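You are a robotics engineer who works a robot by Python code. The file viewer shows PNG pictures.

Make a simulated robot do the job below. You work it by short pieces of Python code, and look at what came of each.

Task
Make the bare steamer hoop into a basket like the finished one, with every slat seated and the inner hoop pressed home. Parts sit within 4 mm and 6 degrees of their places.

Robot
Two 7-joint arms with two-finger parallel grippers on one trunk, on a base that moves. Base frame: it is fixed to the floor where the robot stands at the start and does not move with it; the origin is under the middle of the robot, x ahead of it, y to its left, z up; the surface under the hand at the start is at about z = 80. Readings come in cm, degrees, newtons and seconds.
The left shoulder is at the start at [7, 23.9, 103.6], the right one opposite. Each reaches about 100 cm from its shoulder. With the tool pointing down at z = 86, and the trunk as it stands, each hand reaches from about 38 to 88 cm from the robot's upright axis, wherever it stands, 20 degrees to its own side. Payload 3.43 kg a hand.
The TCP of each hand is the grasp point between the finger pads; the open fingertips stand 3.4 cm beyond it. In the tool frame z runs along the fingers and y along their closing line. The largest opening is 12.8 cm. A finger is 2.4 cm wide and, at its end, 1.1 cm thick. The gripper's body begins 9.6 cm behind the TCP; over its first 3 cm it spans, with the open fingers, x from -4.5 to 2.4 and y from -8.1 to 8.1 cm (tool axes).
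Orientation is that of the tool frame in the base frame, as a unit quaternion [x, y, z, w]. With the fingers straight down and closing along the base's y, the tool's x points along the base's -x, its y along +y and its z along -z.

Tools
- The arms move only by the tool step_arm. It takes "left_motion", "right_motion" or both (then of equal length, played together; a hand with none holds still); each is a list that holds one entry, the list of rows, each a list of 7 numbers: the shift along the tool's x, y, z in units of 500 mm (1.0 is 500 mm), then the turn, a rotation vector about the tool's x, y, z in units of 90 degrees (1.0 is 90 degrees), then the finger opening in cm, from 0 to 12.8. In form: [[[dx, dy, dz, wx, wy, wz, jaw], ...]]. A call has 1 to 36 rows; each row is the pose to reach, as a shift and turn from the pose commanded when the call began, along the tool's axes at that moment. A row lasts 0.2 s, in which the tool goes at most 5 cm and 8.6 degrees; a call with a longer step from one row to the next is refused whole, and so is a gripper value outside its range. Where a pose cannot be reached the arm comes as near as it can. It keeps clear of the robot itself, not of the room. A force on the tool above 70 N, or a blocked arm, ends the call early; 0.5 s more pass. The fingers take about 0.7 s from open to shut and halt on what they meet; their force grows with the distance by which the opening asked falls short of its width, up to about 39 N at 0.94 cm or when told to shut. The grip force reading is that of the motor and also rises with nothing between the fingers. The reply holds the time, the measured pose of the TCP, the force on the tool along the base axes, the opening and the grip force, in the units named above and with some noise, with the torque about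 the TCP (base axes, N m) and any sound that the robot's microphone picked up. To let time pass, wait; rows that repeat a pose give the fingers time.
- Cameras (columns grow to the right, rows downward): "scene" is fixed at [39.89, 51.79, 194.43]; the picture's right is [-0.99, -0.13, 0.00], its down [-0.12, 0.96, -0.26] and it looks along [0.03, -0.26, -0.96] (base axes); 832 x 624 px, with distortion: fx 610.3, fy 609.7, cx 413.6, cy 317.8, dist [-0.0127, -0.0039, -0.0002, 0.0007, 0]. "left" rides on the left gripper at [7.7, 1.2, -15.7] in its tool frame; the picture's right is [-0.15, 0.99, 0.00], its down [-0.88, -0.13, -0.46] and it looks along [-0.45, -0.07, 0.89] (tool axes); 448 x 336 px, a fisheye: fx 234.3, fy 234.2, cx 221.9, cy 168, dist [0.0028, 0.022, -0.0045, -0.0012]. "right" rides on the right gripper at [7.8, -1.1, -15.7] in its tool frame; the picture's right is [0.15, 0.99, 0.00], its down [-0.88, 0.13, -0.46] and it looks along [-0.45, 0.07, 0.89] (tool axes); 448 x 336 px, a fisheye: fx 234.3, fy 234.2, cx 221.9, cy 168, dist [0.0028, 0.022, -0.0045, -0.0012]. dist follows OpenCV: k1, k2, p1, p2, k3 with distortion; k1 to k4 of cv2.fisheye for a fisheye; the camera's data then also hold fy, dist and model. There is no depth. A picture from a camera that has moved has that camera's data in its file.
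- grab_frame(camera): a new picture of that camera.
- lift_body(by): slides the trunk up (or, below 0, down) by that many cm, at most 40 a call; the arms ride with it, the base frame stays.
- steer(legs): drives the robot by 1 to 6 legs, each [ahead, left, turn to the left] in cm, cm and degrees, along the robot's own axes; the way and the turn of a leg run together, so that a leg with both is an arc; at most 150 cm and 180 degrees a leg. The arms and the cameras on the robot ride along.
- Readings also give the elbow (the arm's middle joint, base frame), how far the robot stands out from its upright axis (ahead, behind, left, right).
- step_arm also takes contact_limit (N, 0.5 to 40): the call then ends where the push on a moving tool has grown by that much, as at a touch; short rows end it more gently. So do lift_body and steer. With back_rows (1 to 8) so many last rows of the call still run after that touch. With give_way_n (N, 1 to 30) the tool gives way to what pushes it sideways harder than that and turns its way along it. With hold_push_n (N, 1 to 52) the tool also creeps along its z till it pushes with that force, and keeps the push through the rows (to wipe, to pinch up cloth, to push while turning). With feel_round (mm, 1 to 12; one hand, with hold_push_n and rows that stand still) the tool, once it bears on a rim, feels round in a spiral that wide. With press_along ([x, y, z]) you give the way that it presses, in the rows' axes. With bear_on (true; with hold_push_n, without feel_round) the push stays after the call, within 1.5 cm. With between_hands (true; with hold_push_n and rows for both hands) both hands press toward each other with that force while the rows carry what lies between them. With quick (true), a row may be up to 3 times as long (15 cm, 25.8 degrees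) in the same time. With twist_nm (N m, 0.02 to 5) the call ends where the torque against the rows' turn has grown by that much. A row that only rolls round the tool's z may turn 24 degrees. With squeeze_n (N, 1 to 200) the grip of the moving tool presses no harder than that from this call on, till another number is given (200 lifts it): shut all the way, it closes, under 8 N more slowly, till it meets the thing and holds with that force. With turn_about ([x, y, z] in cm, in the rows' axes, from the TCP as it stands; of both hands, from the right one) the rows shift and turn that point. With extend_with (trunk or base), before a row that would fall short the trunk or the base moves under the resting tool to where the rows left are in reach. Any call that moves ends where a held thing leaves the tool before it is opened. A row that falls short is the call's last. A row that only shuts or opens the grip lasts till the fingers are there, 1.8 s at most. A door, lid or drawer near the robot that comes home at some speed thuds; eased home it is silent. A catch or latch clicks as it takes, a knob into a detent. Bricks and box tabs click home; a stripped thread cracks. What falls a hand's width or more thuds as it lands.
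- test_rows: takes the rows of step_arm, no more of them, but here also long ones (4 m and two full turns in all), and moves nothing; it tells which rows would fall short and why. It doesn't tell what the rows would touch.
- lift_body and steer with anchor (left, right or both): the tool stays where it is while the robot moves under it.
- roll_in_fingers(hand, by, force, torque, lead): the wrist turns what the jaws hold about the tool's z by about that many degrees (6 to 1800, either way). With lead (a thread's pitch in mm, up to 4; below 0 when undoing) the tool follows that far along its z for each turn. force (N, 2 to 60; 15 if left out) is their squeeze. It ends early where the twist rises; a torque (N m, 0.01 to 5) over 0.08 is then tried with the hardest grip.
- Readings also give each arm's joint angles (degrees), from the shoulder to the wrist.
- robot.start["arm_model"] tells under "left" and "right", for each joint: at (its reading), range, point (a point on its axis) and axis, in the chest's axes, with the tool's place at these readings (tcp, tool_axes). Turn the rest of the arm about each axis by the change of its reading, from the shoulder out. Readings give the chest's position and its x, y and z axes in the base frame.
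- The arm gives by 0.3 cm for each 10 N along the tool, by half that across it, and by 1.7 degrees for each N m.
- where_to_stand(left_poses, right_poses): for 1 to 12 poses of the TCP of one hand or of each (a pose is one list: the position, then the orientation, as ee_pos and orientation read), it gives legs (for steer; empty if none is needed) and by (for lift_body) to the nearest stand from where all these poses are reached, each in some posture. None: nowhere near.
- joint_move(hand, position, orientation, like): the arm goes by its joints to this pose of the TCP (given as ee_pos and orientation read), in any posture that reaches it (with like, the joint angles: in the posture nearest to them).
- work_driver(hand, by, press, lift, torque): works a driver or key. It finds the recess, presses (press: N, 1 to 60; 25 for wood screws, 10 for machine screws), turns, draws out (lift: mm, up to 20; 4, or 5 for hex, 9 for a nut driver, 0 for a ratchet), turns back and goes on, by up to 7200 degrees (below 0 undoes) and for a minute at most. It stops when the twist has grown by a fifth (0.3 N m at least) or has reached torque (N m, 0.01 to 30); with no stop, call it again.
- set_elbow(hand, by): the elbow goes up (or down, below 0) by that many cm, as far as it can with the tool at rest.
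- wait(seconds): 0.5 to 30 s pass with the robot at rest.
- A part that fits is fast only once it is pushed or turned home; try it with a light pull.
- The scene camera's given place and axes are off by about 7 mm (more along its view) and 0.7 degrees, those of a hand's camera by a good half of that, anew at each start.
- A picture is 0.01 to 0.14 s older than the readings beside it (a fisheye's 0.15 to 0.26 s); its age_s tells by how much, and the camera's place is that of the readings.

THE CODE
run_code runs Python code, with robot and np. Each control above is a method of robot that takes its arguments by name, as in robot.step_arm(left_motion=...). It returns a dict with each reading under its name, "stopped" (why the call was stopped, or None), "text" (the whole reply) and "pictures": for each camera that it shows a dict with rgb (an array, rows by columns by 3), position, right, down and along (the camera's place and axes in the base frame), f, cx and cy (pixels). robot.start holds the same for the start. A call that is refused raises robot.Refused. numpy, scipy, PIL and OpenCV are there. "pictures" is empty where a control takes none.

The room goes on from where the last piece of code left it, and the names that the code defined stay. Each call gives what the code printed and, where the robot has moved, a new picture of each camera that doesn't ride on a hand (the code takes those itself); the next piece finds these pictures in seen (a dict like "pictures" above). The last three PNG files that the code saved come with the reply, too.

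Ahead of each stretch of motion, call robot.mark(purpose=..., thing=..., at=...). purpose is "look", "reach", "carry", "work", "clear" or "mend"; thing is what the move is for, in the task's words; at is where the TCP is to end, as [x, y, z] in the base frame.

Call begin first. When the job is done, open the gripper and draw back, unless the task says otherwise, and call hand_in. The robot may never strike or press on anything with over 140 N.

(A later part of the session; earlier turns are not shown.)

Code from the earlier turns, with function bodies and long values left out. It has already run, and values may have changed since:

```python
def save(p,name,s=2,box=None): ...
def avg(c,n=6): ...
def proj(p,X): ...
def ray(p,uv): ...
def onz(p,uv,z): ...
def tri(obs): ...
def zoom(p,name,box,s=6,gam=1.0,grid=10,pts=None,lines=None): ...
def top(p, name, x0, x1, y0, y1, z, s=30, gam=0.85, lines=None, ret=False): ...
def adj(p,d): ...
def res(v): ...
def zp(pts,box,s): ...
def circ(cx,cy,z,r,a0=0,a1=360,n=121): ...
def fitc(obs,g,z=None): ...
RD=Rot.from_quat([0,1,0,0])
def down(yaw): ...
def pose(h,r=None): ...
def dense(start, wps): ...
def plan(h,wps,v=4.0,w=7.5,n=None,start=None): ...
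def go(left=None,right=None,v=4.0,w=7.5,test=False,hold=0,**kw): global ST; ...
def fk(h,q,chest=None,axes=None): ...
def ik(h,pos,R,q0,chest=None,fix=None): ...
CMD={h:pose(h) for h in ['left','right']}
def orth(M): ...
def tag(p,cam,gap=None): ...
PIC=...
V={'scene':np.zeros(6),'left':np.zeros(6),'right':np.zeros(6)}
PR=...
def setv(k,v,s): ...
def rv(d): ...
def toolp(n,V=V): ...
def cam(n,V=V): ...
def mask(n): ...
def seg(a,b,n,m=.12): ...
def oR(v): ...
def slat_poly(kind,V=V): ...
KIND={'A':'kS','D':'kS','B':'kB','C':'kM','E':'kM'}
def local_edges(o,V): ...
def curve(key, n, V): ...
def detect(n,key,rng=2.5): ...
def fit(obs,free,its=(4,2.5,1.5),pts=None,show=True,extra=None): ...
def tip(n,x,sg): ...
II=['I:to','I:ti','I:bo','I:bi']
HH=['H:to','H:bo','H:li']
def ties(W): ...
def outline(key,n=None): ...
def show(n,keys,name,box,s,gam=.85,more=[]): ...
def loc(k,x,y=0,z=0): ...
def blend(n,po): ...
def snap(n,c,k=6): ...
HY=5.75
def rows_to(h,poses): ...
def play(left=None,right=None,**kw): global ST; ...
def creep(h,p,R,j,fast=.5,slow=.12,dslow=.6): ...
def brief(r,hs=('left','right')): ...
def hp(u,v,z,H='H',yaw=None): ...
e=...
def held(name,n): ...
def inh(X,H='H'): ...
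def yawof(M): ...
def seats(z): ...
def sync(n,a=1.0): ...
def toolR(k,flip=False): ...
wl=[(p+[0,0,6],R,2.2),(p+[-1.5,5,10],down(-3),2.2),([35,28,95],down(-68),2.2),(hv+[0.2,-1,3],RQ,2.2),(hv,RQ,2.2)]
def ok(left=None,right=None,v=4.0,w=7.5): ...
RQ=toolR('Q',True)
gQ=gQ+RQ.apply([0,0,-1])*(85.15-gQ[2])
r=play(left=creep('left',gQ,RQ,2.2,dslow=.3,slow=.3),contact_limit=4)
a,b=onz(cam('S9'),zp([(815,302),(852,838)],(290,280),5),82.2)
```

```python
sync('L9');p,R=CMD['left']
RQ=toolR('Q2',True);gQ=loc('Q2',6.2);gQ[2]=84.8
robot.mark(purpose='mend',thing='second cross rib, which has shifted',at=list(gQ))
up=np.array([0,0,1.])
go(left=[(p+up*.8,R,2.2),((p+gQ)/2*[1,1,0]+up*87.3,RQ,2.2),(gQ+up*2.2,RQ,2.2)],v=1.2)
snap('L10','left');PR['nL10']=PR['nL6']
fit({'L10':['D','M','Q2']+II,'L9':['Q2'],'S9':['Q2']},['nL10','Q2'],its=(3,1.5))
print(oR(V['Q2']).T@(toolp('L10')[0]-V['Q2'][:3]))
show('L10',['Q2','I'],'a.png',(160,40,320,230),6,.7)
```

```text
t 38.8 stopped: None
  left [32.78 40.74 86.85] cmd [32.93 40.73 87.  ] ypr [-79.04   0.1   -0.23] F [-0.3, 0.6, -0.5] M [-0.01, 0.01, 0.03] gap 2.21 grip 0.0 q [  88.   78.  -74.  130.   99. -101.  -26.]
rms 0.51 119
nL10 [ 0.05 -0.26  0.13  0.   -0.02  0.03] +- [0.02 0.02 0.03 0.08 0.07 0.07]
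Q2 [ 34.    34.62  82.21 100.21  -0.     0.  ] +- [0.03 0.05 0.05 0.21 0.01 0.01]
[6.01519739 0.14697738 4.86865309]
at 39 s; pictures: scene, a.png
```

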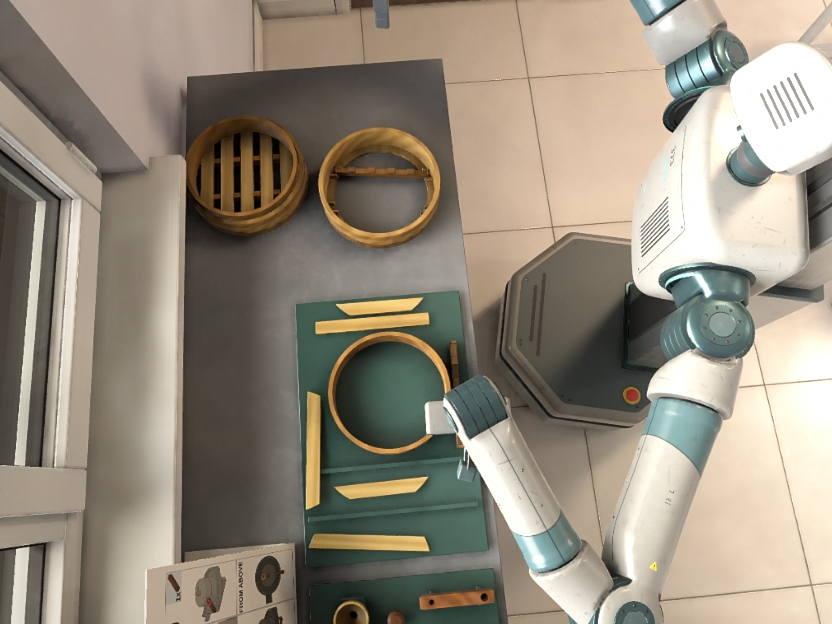

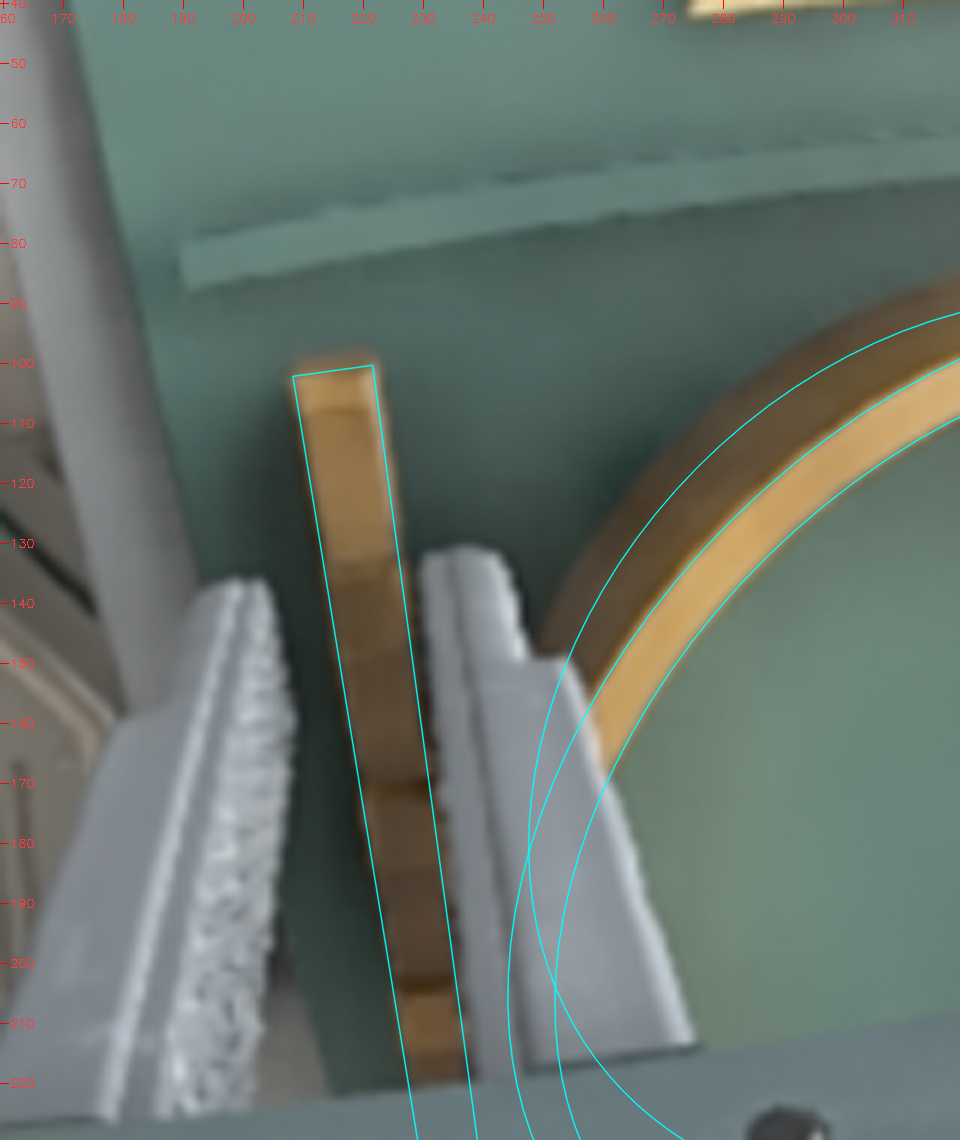

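```python
CMD['left']=(np.array([32.8,40.65,87.0]),down(-79.2))
RQ=toolR('Q2',True);gQ=loc('Q2',6.2,-.04);gQ[2]=84.8
robot.mark(purpose='reach',thing='second cross rib',at=list(gQ))
r=play(left=creep('left',gQ,RQ,2.2,dslow=.3,slow=.3),contact_limit=4)
assert not r['stopped']
r=play(left=[(gQ,RQ,0)]*2,squeeze_n=28)
assert 0.8<r['left_finger_gap']<1.3
snap('L11','left');PR['nL11']=PR['nL6']
e=hp(-6.2,3,91.5)
robot.mark(purpose='carry',thing='second cross rib',at=list(hp(-6.2,4,84.8)))
wl=[(gQ+[-.2,0,5],RQ,0),(gQ+[.5,-1.5,9],down(-77),0),(e+[-2,4,2.5],down(HY-2),0),(e,down(HY),0)]
if ok(wl):
    go(left=wl,hold=1);snap('L12','left');PR['nL12']=PR['nL6'];PIC['L12']['hoops']=['H']
    setv('Q@',[6.2,0,-2.6,0,0,0],[.3,.05,.1,.5,.01,.01])
    fit({'L12':HH+['Q@']},['nL12','Q@'],its=(4,2,1.5));c,M=held('Q@','L12');print(inh(c),yawof(M),toolp('L12')[0])
    show('L12',['H','Q@'],'a.png',(70,40,320,250),6,.7,more=seats(81))
    show('L11',['Q@'],'b.png',(170,70,270,190),8,.7);show('L12',['Q@'],'c.png',(170,70,270,190),8,.7)
```

```text
t 40.6 stopped: None
  left [33.05 40.73 84.81] cmd [32.94 40.73 84.8 ] ypr [-79.61   0.18  -0.15] F [-0.5, -0.8, -0.2] M [0.02, -0.03, -0.01] gap 2.21 grip 0.1 q [ 85.  78. -75. 131.  96. -98. -27.]
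t 41.6 stopped: None
  left [33.   40.82 84.75] cmd [32.94 40.73 84.8 ] ypr [-79.54   0.12  -0.4 ] F [1.2, 0.2, -0.2] M [0.0, 0.02, -0.03] gap 1.13 grip 25.6 q [ 85.  78. -75. 130.  96. -98. -27.]
   left_mean force [0.23, 0.18, -0.13]
   right_mean force [0.11, 0.13, 0.03]
16 every row is in reach
t 46.8 stopped: None
  left [47.76 -1.74 91.17] cmd [47.6  -1.93 91.5 ] ypr [6.07 0.1  0.23] F [-0.4, 0.3, -0.2] M [-0.04, -0.01, -0.04] gap 1.13 grip 25.6 q [101.  14. -88.  95. 101. -94.  88.]
rms 0.32 57
nL12 [-0.03 -0.1   0.02 -0.01  0.02 -0.01] +- [0.02 0.02 0.03 0.09 0.1  0.1 ]
Q@ [ 6.2   0.   -2.6  -0.05 -0.    0.  ] +- [0.3  0.04 0.1  0.31 0.01 0.01]
[ 0.12090495  3.07775983 88.58683217] 5.985047377406997 [47.72082052 -1.88313816 91.19899283]
at 47 s; pictures: scene, a.png, b.png, c.png
```

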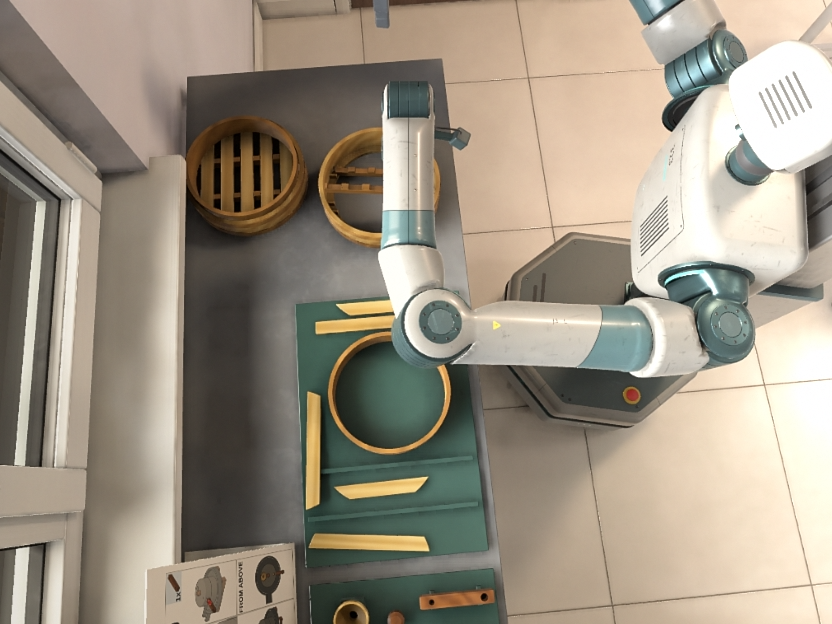

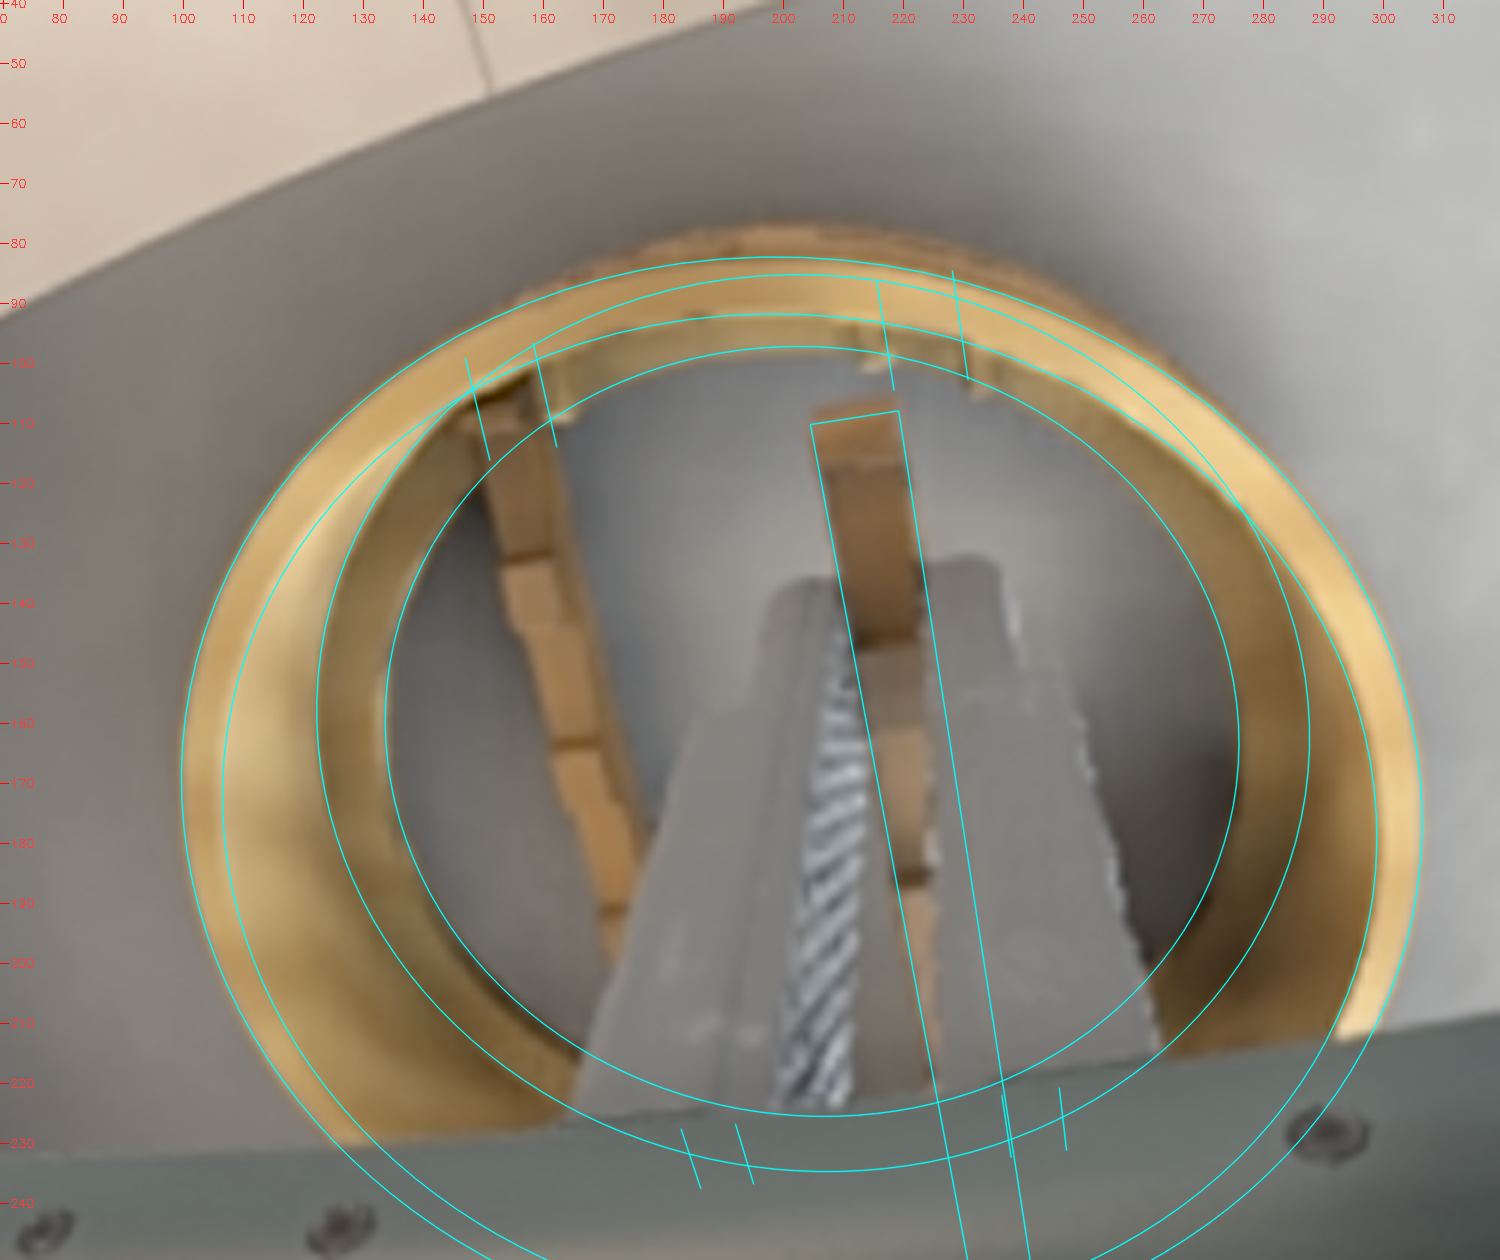

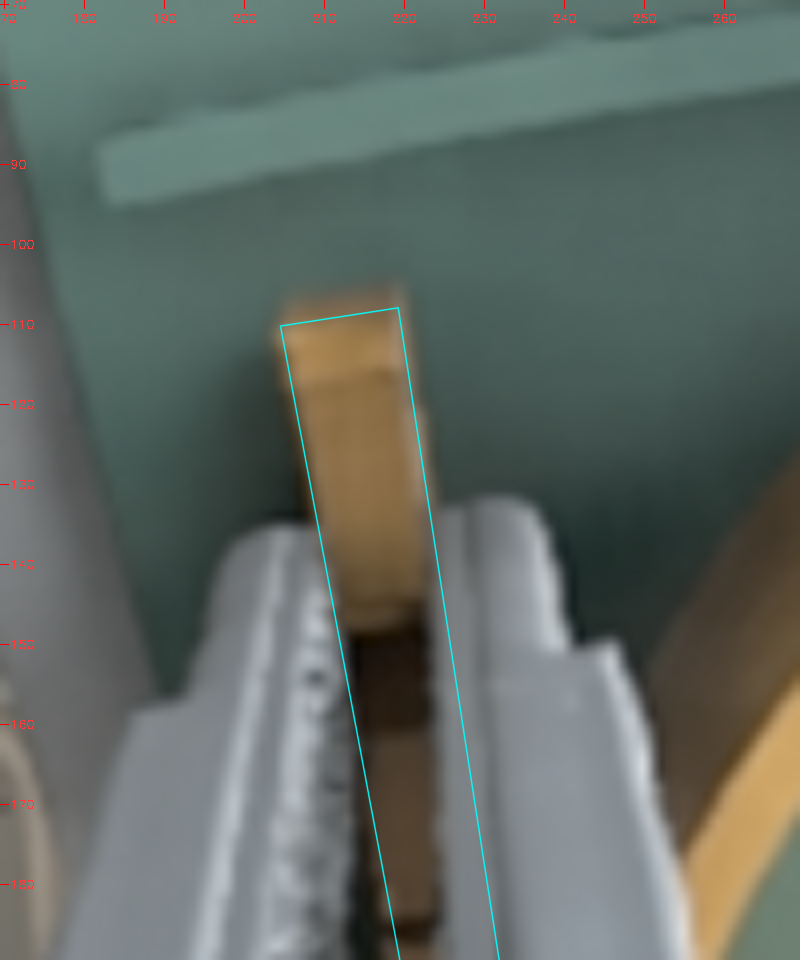

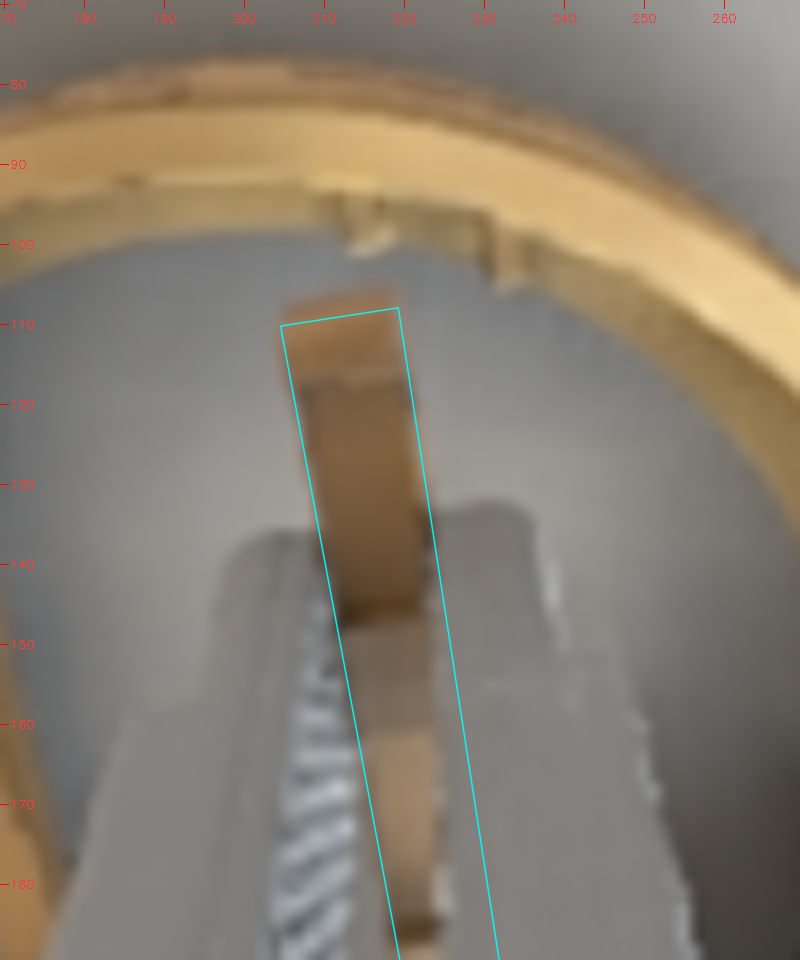

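```python
sync('L12');V['Q@'][0]=6.3
Rr=down(HY);u=-6.3
ps=[(hp(u,v,z),Rr,0) for v,z in[(3.05,90.7),(3.05,90.2),(3.05,89.7),(3.15,89.2),(3.3,88.7),(3.5,88.2),(3.7,87.7),(3.9,87.2),(4.03,86.7),(4.03,86.3),(4.03,85.9)]]+[(hp(u,4.03,z),Rr,0) for z in np.arange(85.7,84.25,-.12)]
r=play(left=ps,contact_limit=3)
snap('L13','left');snap('R13','right');PR['nL13']=PR['nL6'];PIC['L13']['hoops']=['H']
fit({'L13':HH},['nL13'],its=(3,1.5));c,M=held('Q@','L13');print(inh(c),yawof(M))
show('L13','','a.png',(60,40,330,240),5,.7,more=seats(81));show('R13','','b.png',(295,50,435,200),8,.7)
```

```text
t 52.0 stopped: stopped in row 23 (left hand): the force on the tool changed by as much as was asked; the commanded pose now lies on the row's line, as far along as the tool got
  left [47.48 -0.92 84.84] cmd [47.48 -0.92 84.84] ypr [5.96 0.1  0.23] F [0.3, -0.3, -0.3] M [0.01, 0.01, 0.0] gap 1.13 grip 25.7 q [ 97.  16. -91.  99.  97. -90.  90.]
   stopped in row 23 (left hand) the force on the tool changed by as much as was asked; the commanded pose now lies on the row's line, as far along as the tool got
rms 0.28 39
nL13 [-0.03 -0.02  0.02 -0.   -0.   -0.  ] +- [0.02 0.02 0.04 0.09 0.1  0.1 ]
[-0.04611481  4.08299226 82.21002223] 5.929584425369377
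at 52 s; pictures: scene, a.png, b.png
```

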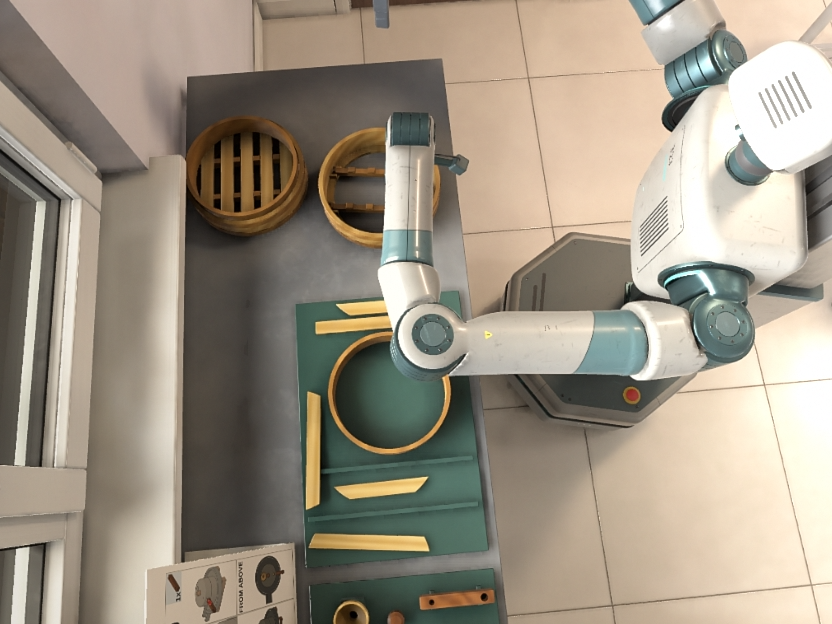

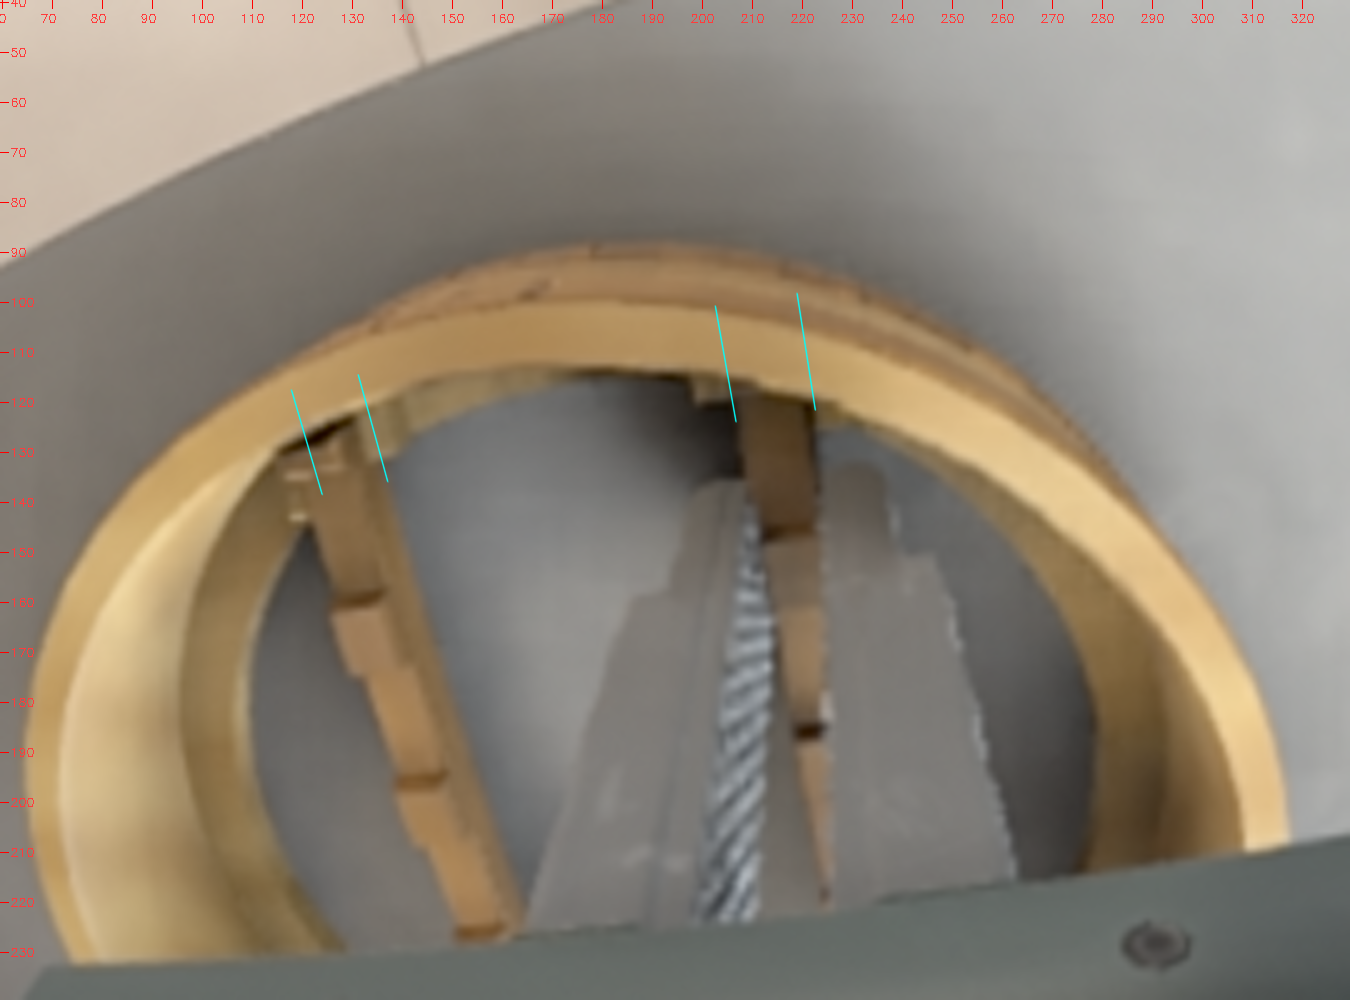

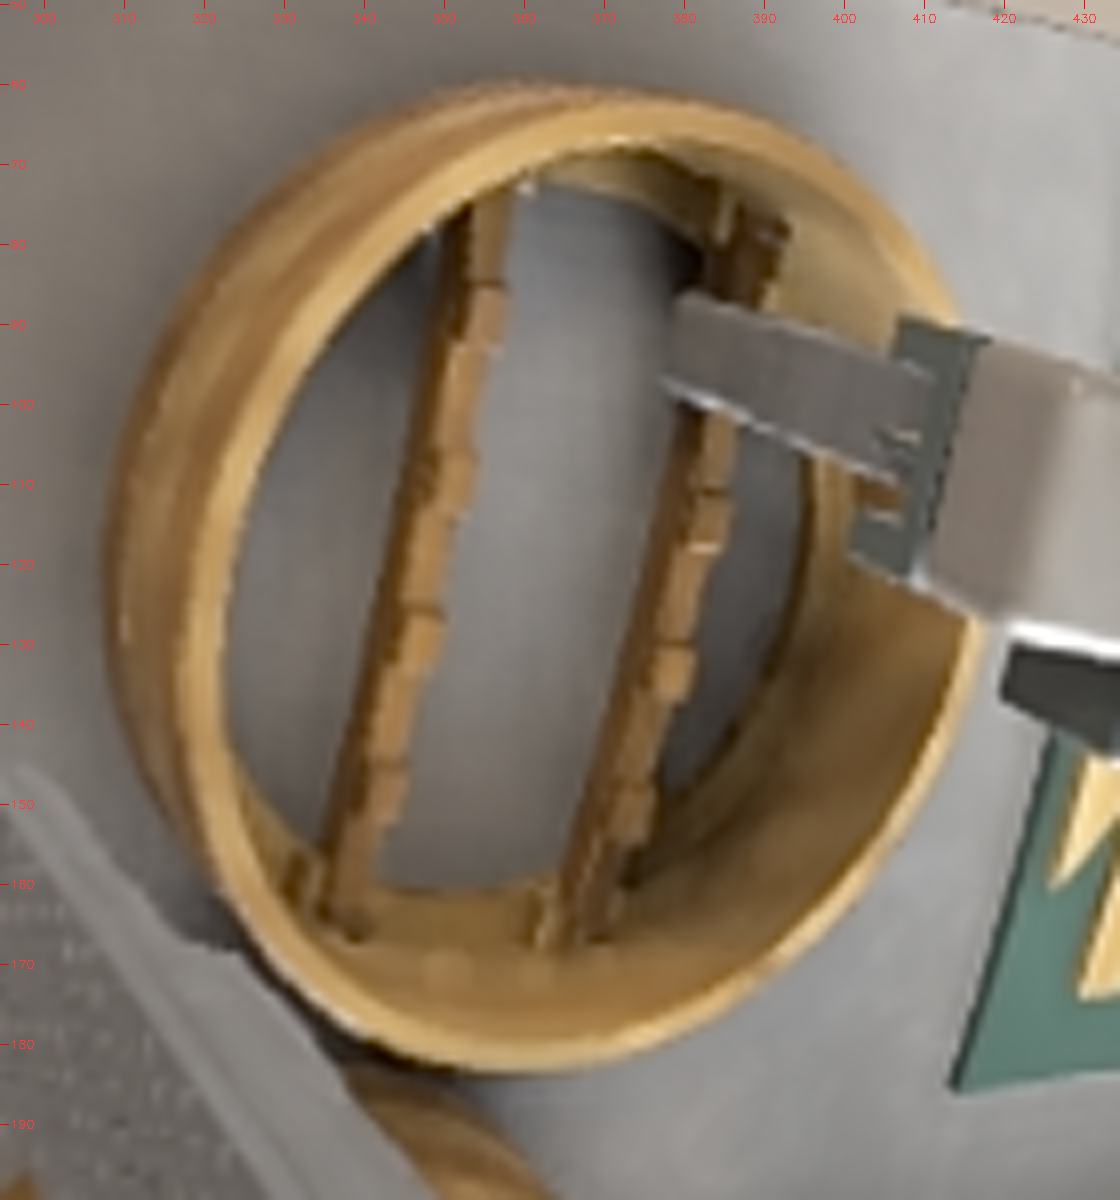

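```python
sync('L13',.7);p,R=CMD['left']
robot.mark(purpose='clear',thing='second cross rib',at=list(p+[0,0,8]))
play(left=[(p,R,2.1),(p,R,2.1),(p+[0,0,1.2],R,2.1)])
RB=toolR('B');gB=loc('B',6.8);gB[2]=84.25
wl=[(p+[0,0,5.5],R,2.2),(p+[1.5,4,8],R,3.1),(gB+[-.7,-2,7.5],RB,3.1),(gB+[0,0,5.5],RB,3.1)]
robot.mark(purpose='reach',thing='middle slat',at=list(gB))
if ok(wl):
    go(left=wl,hold=1);snap('L14','left');PR['nL14']=PR['nL6'];snap('S14','scene')
    fit({'L14':['A','B','M']+II},['nL14'],its=(4,1.5));print(oR(V['B']).T@(toolp('L14')[0]-V['B'][:3]))
    show('L14','ABI','a.png',(60,0,400,240),4.5,.8);show('S14','H','b.png',(305,115,455,255),7,.7)
```

```text
t 53.3 stopped: None
  left [47.49 -0.8  85.8 ] cmd [47.39 -0.91 86.02] ypr [5.96 0.1  0.23] F [0.1, -0.2, 0.8] M [0.0, -0.01, 0.0] gap 2.13 grip 0.2 q [ 98.  16. -91.  99.  98. -90.  89.]
10 every row is in reach
t 56.6 stopped: None
  left [58.37 24.87 89.54] cmd [58.15 24.8  89.75] ypr [12.4   0.02 -0.23] F [-0.6, 0.0, -0.4] M [0.03, -0.02, 0.0] gap 3.06 grip 0.1 q [ 99.  38. -90.  86.  97. -96.  61.]
rms 0.42 125
nL14 [-0.1   0.01  0.04  0.04  0.01  0.04] +- [0.02 0.02 0.03 0.08 0.08 0.06]
[6.93417099 0.06852708 8.55079272]
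at 57 s; pictures: scene, a.png, b.png
```

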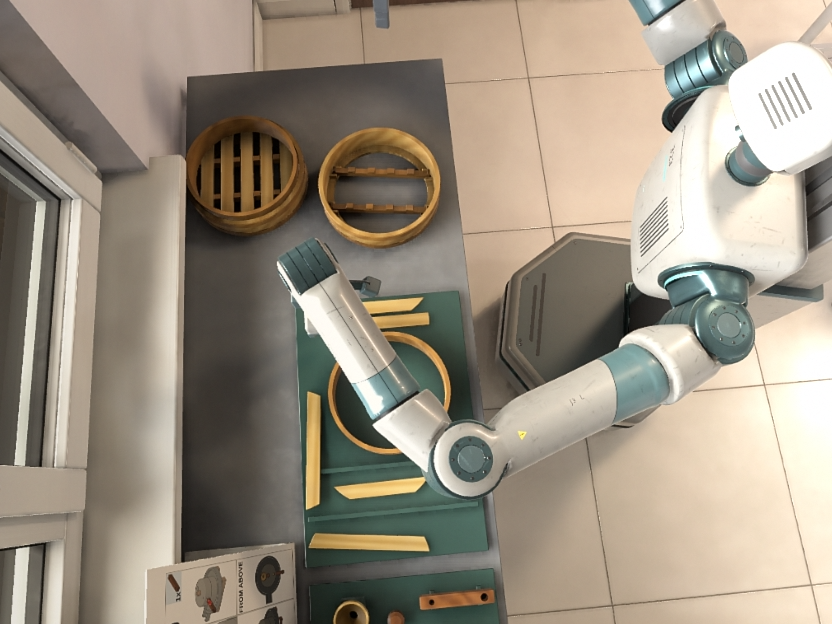

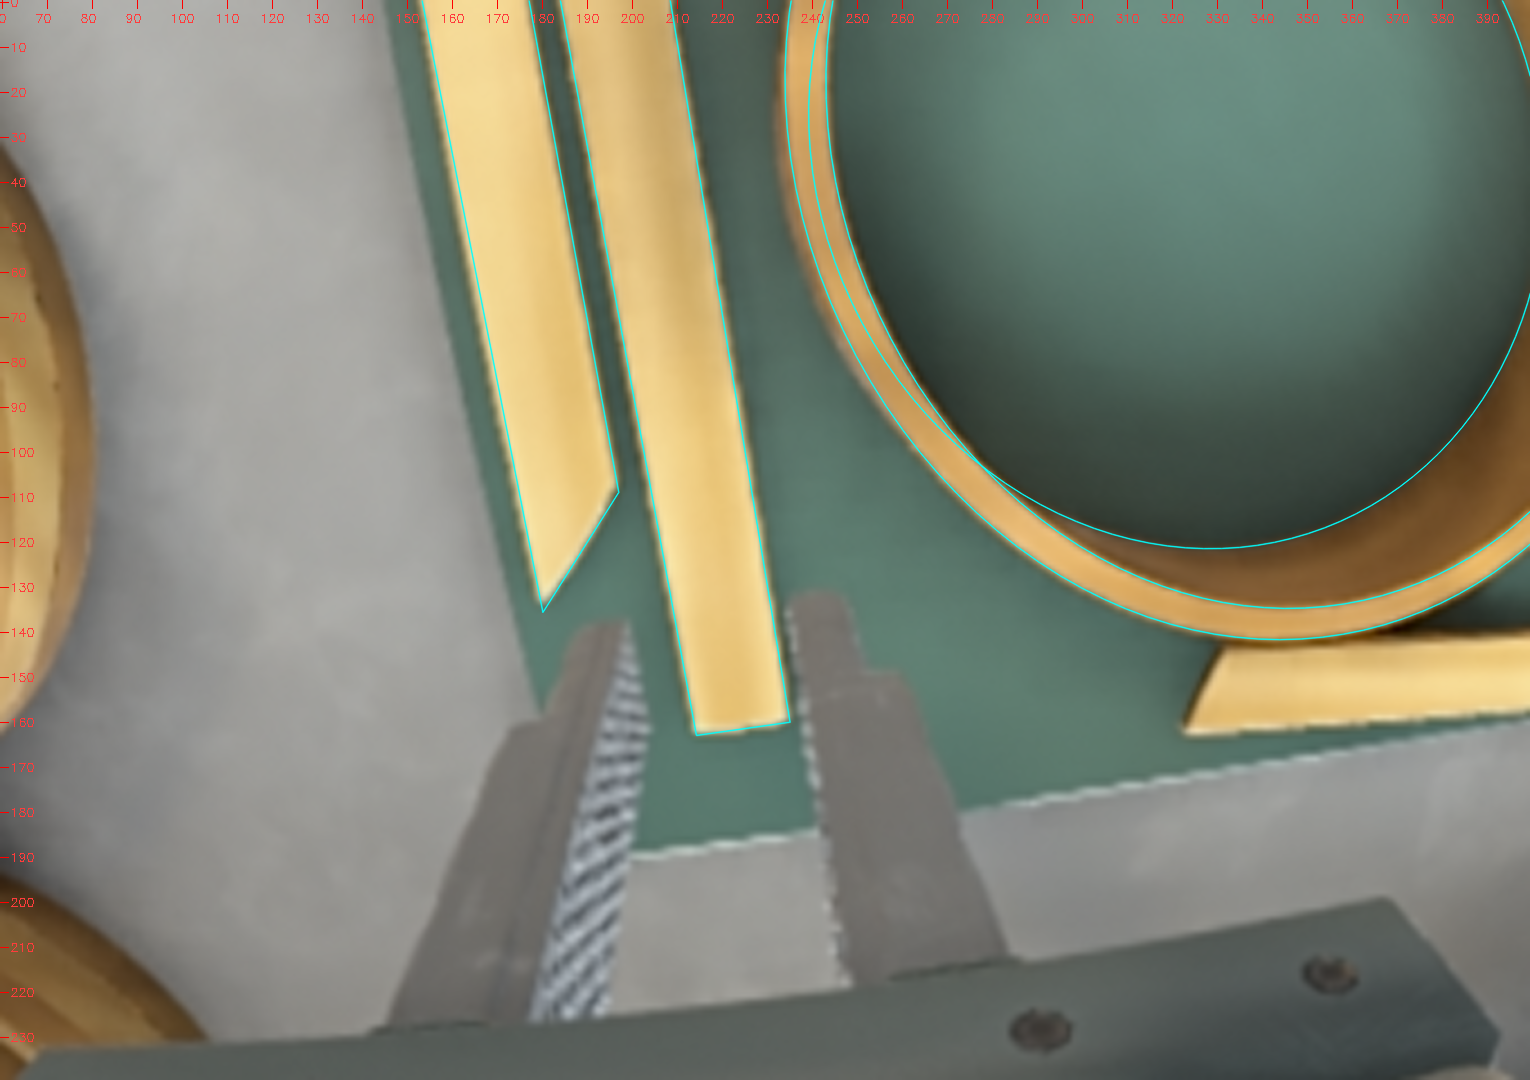

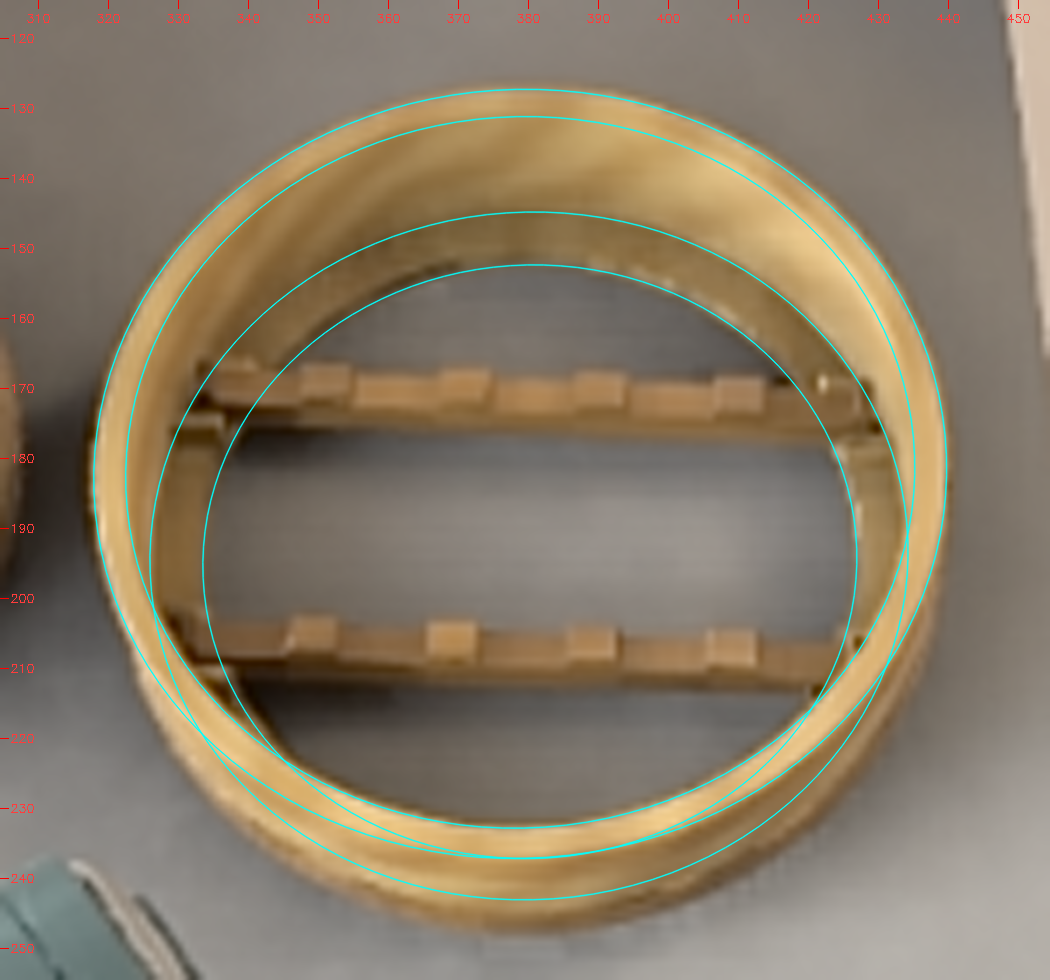

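```python
sync('L14')
def touch_grip(g,R,j=3.1,zexp=84.25):
    q=np.array(g);q[2]=zexp-.45
    r=play(left=creep('left',q,R,j,dslow=.85,slow=.12),contact_limit=2.5)
    z=r['left_ee_pos'][2]
    CMD['left']=(np.r_[q[:2],z],R)
    if z>zexp+.3: print('early touch');return False
    r=play(left=[(CMD['left'][0],R,0)]*2,squeeze_n=30)
    return 2.0<r['left_finger_gap']<2.55
print(touch_grip(gB,RB))
snap('L15','left');PR['nL15']=PR['nL6']
fit({'L15':['A','M']+II},['nL15'],its=(3,1.5));print(oR(V['B']).T@(toolp('L15')[0]-V['B'][:3]))
show('L15','ABI','a.png',(100,0,340,240),5,.8)
```

```text
t 60.4 stopped: stopped in row 17 (left hand): the force on the tool changed by as much as was asked; the commanded pose now lies on the row's line, as far along as the tool got
  left [58.2  24.84 84.26] cmd [58.2  24.84 84.26] ypr [12.4   0.01 -0.11] F [0.3, 0.4, 0.1] M [-0.02, 0.03, -0.01] gap 3.06 grip 0.2 q [ 95.  39. -91.  88.  94. -92.  62.]
   stopped in row 17 (left hand) the force on the tool changed by as much as was asked; the commanded pose now lies on the row's line, as far along as the tool got
t 61.2 stopped: None
  left [58.19 24.85 84.27] cmd [58.15 24.8  84.26] ypr [12.63  0.11  0.01] F [-0.8, -0.9, -0.6] M [0.02, -0.01, 0.0] gap 2.3 grip 25.8 q [ 95.  39. -90.  88.  94. -92.  62.]
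   left_mean force [-0.05, -0.3, -0.13]
   right_mean force [0.19, 0.06, 0.11]
True
rms 0.47 82
nL15 [ 0.04 -0.22 -0.01 -0.03 -0.03  0.11] +- [0.02 0.02 0.02 0.07 0.09 0.08]
[ 6.7678039  -0.25746645  3.18789323]
at 61 s; pictures: scene, a.png
```

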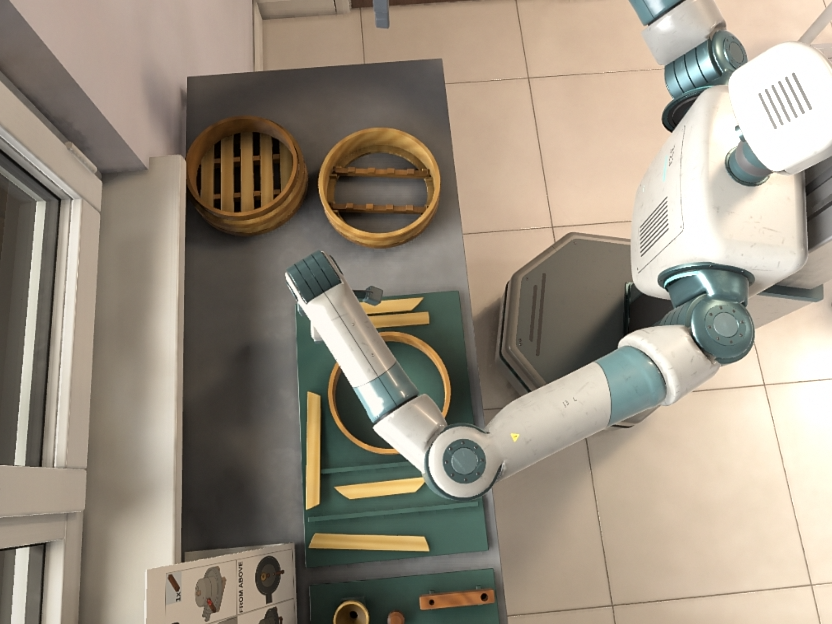

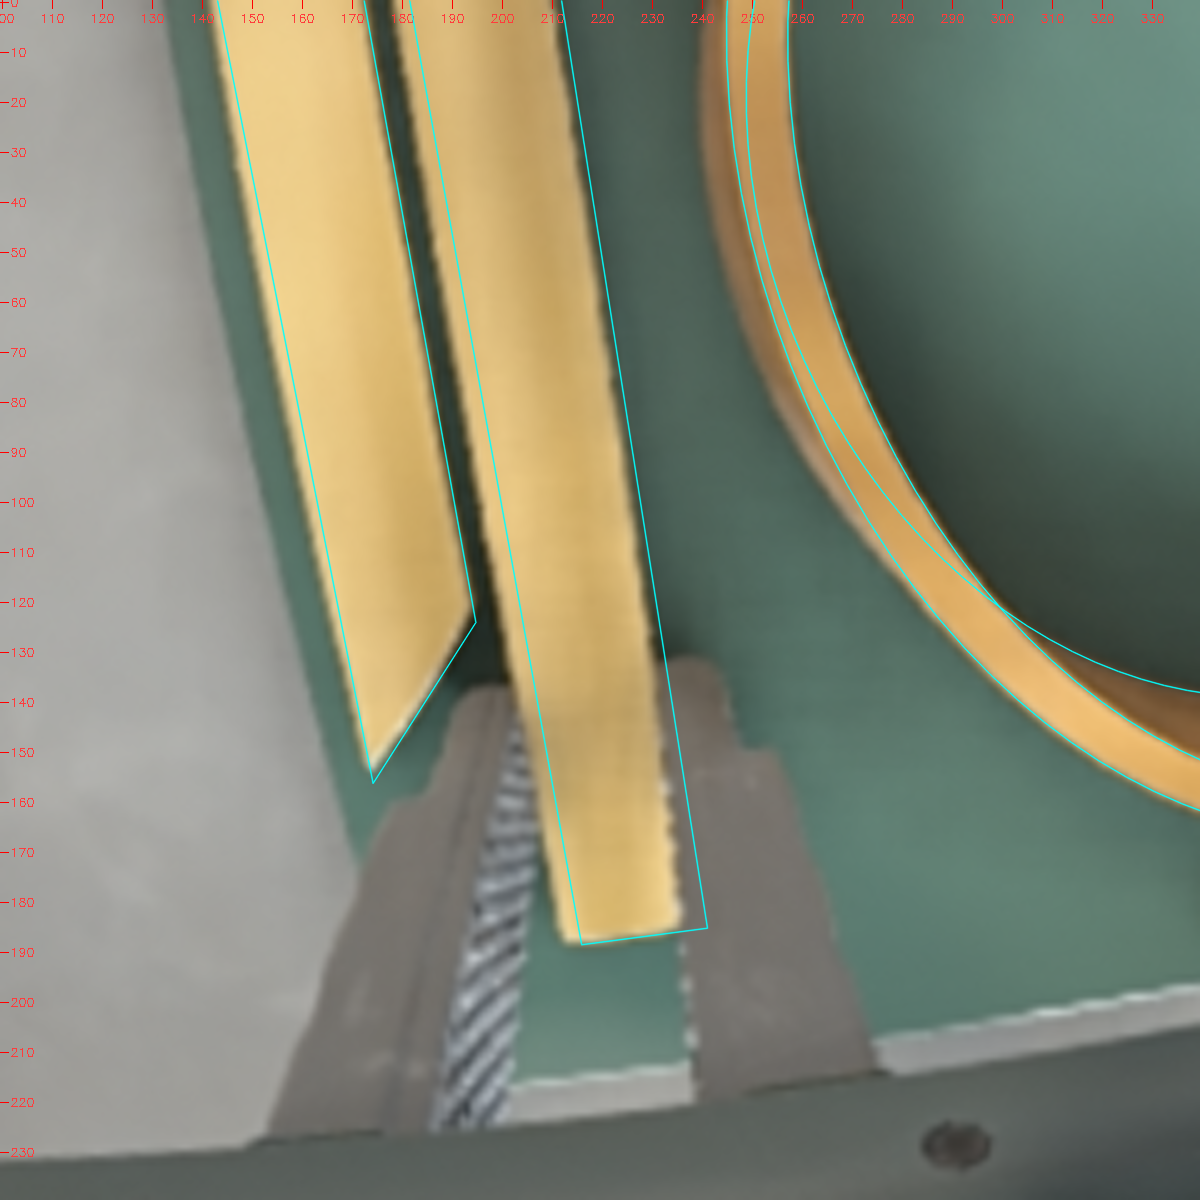

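```python
PIC['L15']['chan']='r'
setv('B@',[-6.77,0,-3.19,0,0,0],[.3,.05,.03,.5,.01,.01])
fit({'L15':['B@']},['B@'],its=(3,1.5))
p,R=CMD['left'];YS=HY-90
e=hp(0,V['B@'][0],90.7)
robot.mark(purpose='carry',thing='middle slat',at=list(hp(0,V['B@'][0],85.45)))
wl=[(p+[0,0,6],R,0),(p+[-.3,-3,9.5],down(6),0),(e+[.3,3,2.5],down(YS+3),0),(e,down(YS),0)]
def teeth(z=82.25,d=(0,0)):
    return [[hp(u+a+dd,v+b,z) for a,b in[(-.6,-.6),(.6,-.6),(.6,.6),(-.6,.6),(-.6,-.6)]] for u in(-5.7,-1.9,1.9,5.7) for v,dd in zip((-4,4),d)]
def look(n,part=None,free=[]):
    snap(n,'left');PR['n'+n]=(np.zeros(6),np.array([.15,.15,.08,.1,.1,.1]));PIC[n]['hoops']=['H']
    if part:
        c=cam(n);t,M=toolp(n);v=V[part];Q=slat_poly(KIND[part[0]])*[1.03,1.25,1]
        X=np.concatenate([np.linspace(Q[i],Q[(i+1)%4],8) for i in range(4)])
        PIC[n]['occ']=[proj(c,(X@oR(v).T+v[:3])@(M@RD.as_matrix()).T+t)]
    fit({n:HH},['n'+n]+free,its=(4,2,1.5))
    if part:
        c,M=held(part,n);print('part in hoop',inh(c).round(2),'yaw',round(yawof(M)-HY,2),'pitch',np.degrees(M[2,0]).round(2),'tool',toolp(n)[0].round(2))
if ok(wl):
    go(left=wl,hold=1);look('L16','B@')
    show('L16',['H','B@'],'a.png',(80,0,360,220),6,.7,more=teeth())
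```

```text
rms 0.34 24
B@ [-6.78 -0.01 -3.2  -0.29 -0.    0.  ] +- [0.03 0.01 0.03 0.18 0.01 0.01]
17 every row is in reach
t 66.0 stopped: None
  left [ 54.62 -11.09  90.72] cmd [ 54.75 -11.04  90.7 ] ypr [-84.41  -0.09   0.24] F [0.4, 0.5, -0.6] M [0.01, -0.01, -0.03] gap 2.3 grip 26.8 q [ 98.  -1. -84.  69.  94. -98. -13.]
rms 0.41 55
nL16 [ 0.21 -0.02  0.01  0.   -0.02 -0.01] +- [0.03 0.03 0.02 0.1  0.1  0.1 ]
part in hoop [ 0.07 -0.03 87.6 ] yaw -90.43 pitch 0.11 tool [ 54.8  -11.06  90.81]
at 66 s; pictures: scene, a.png
```

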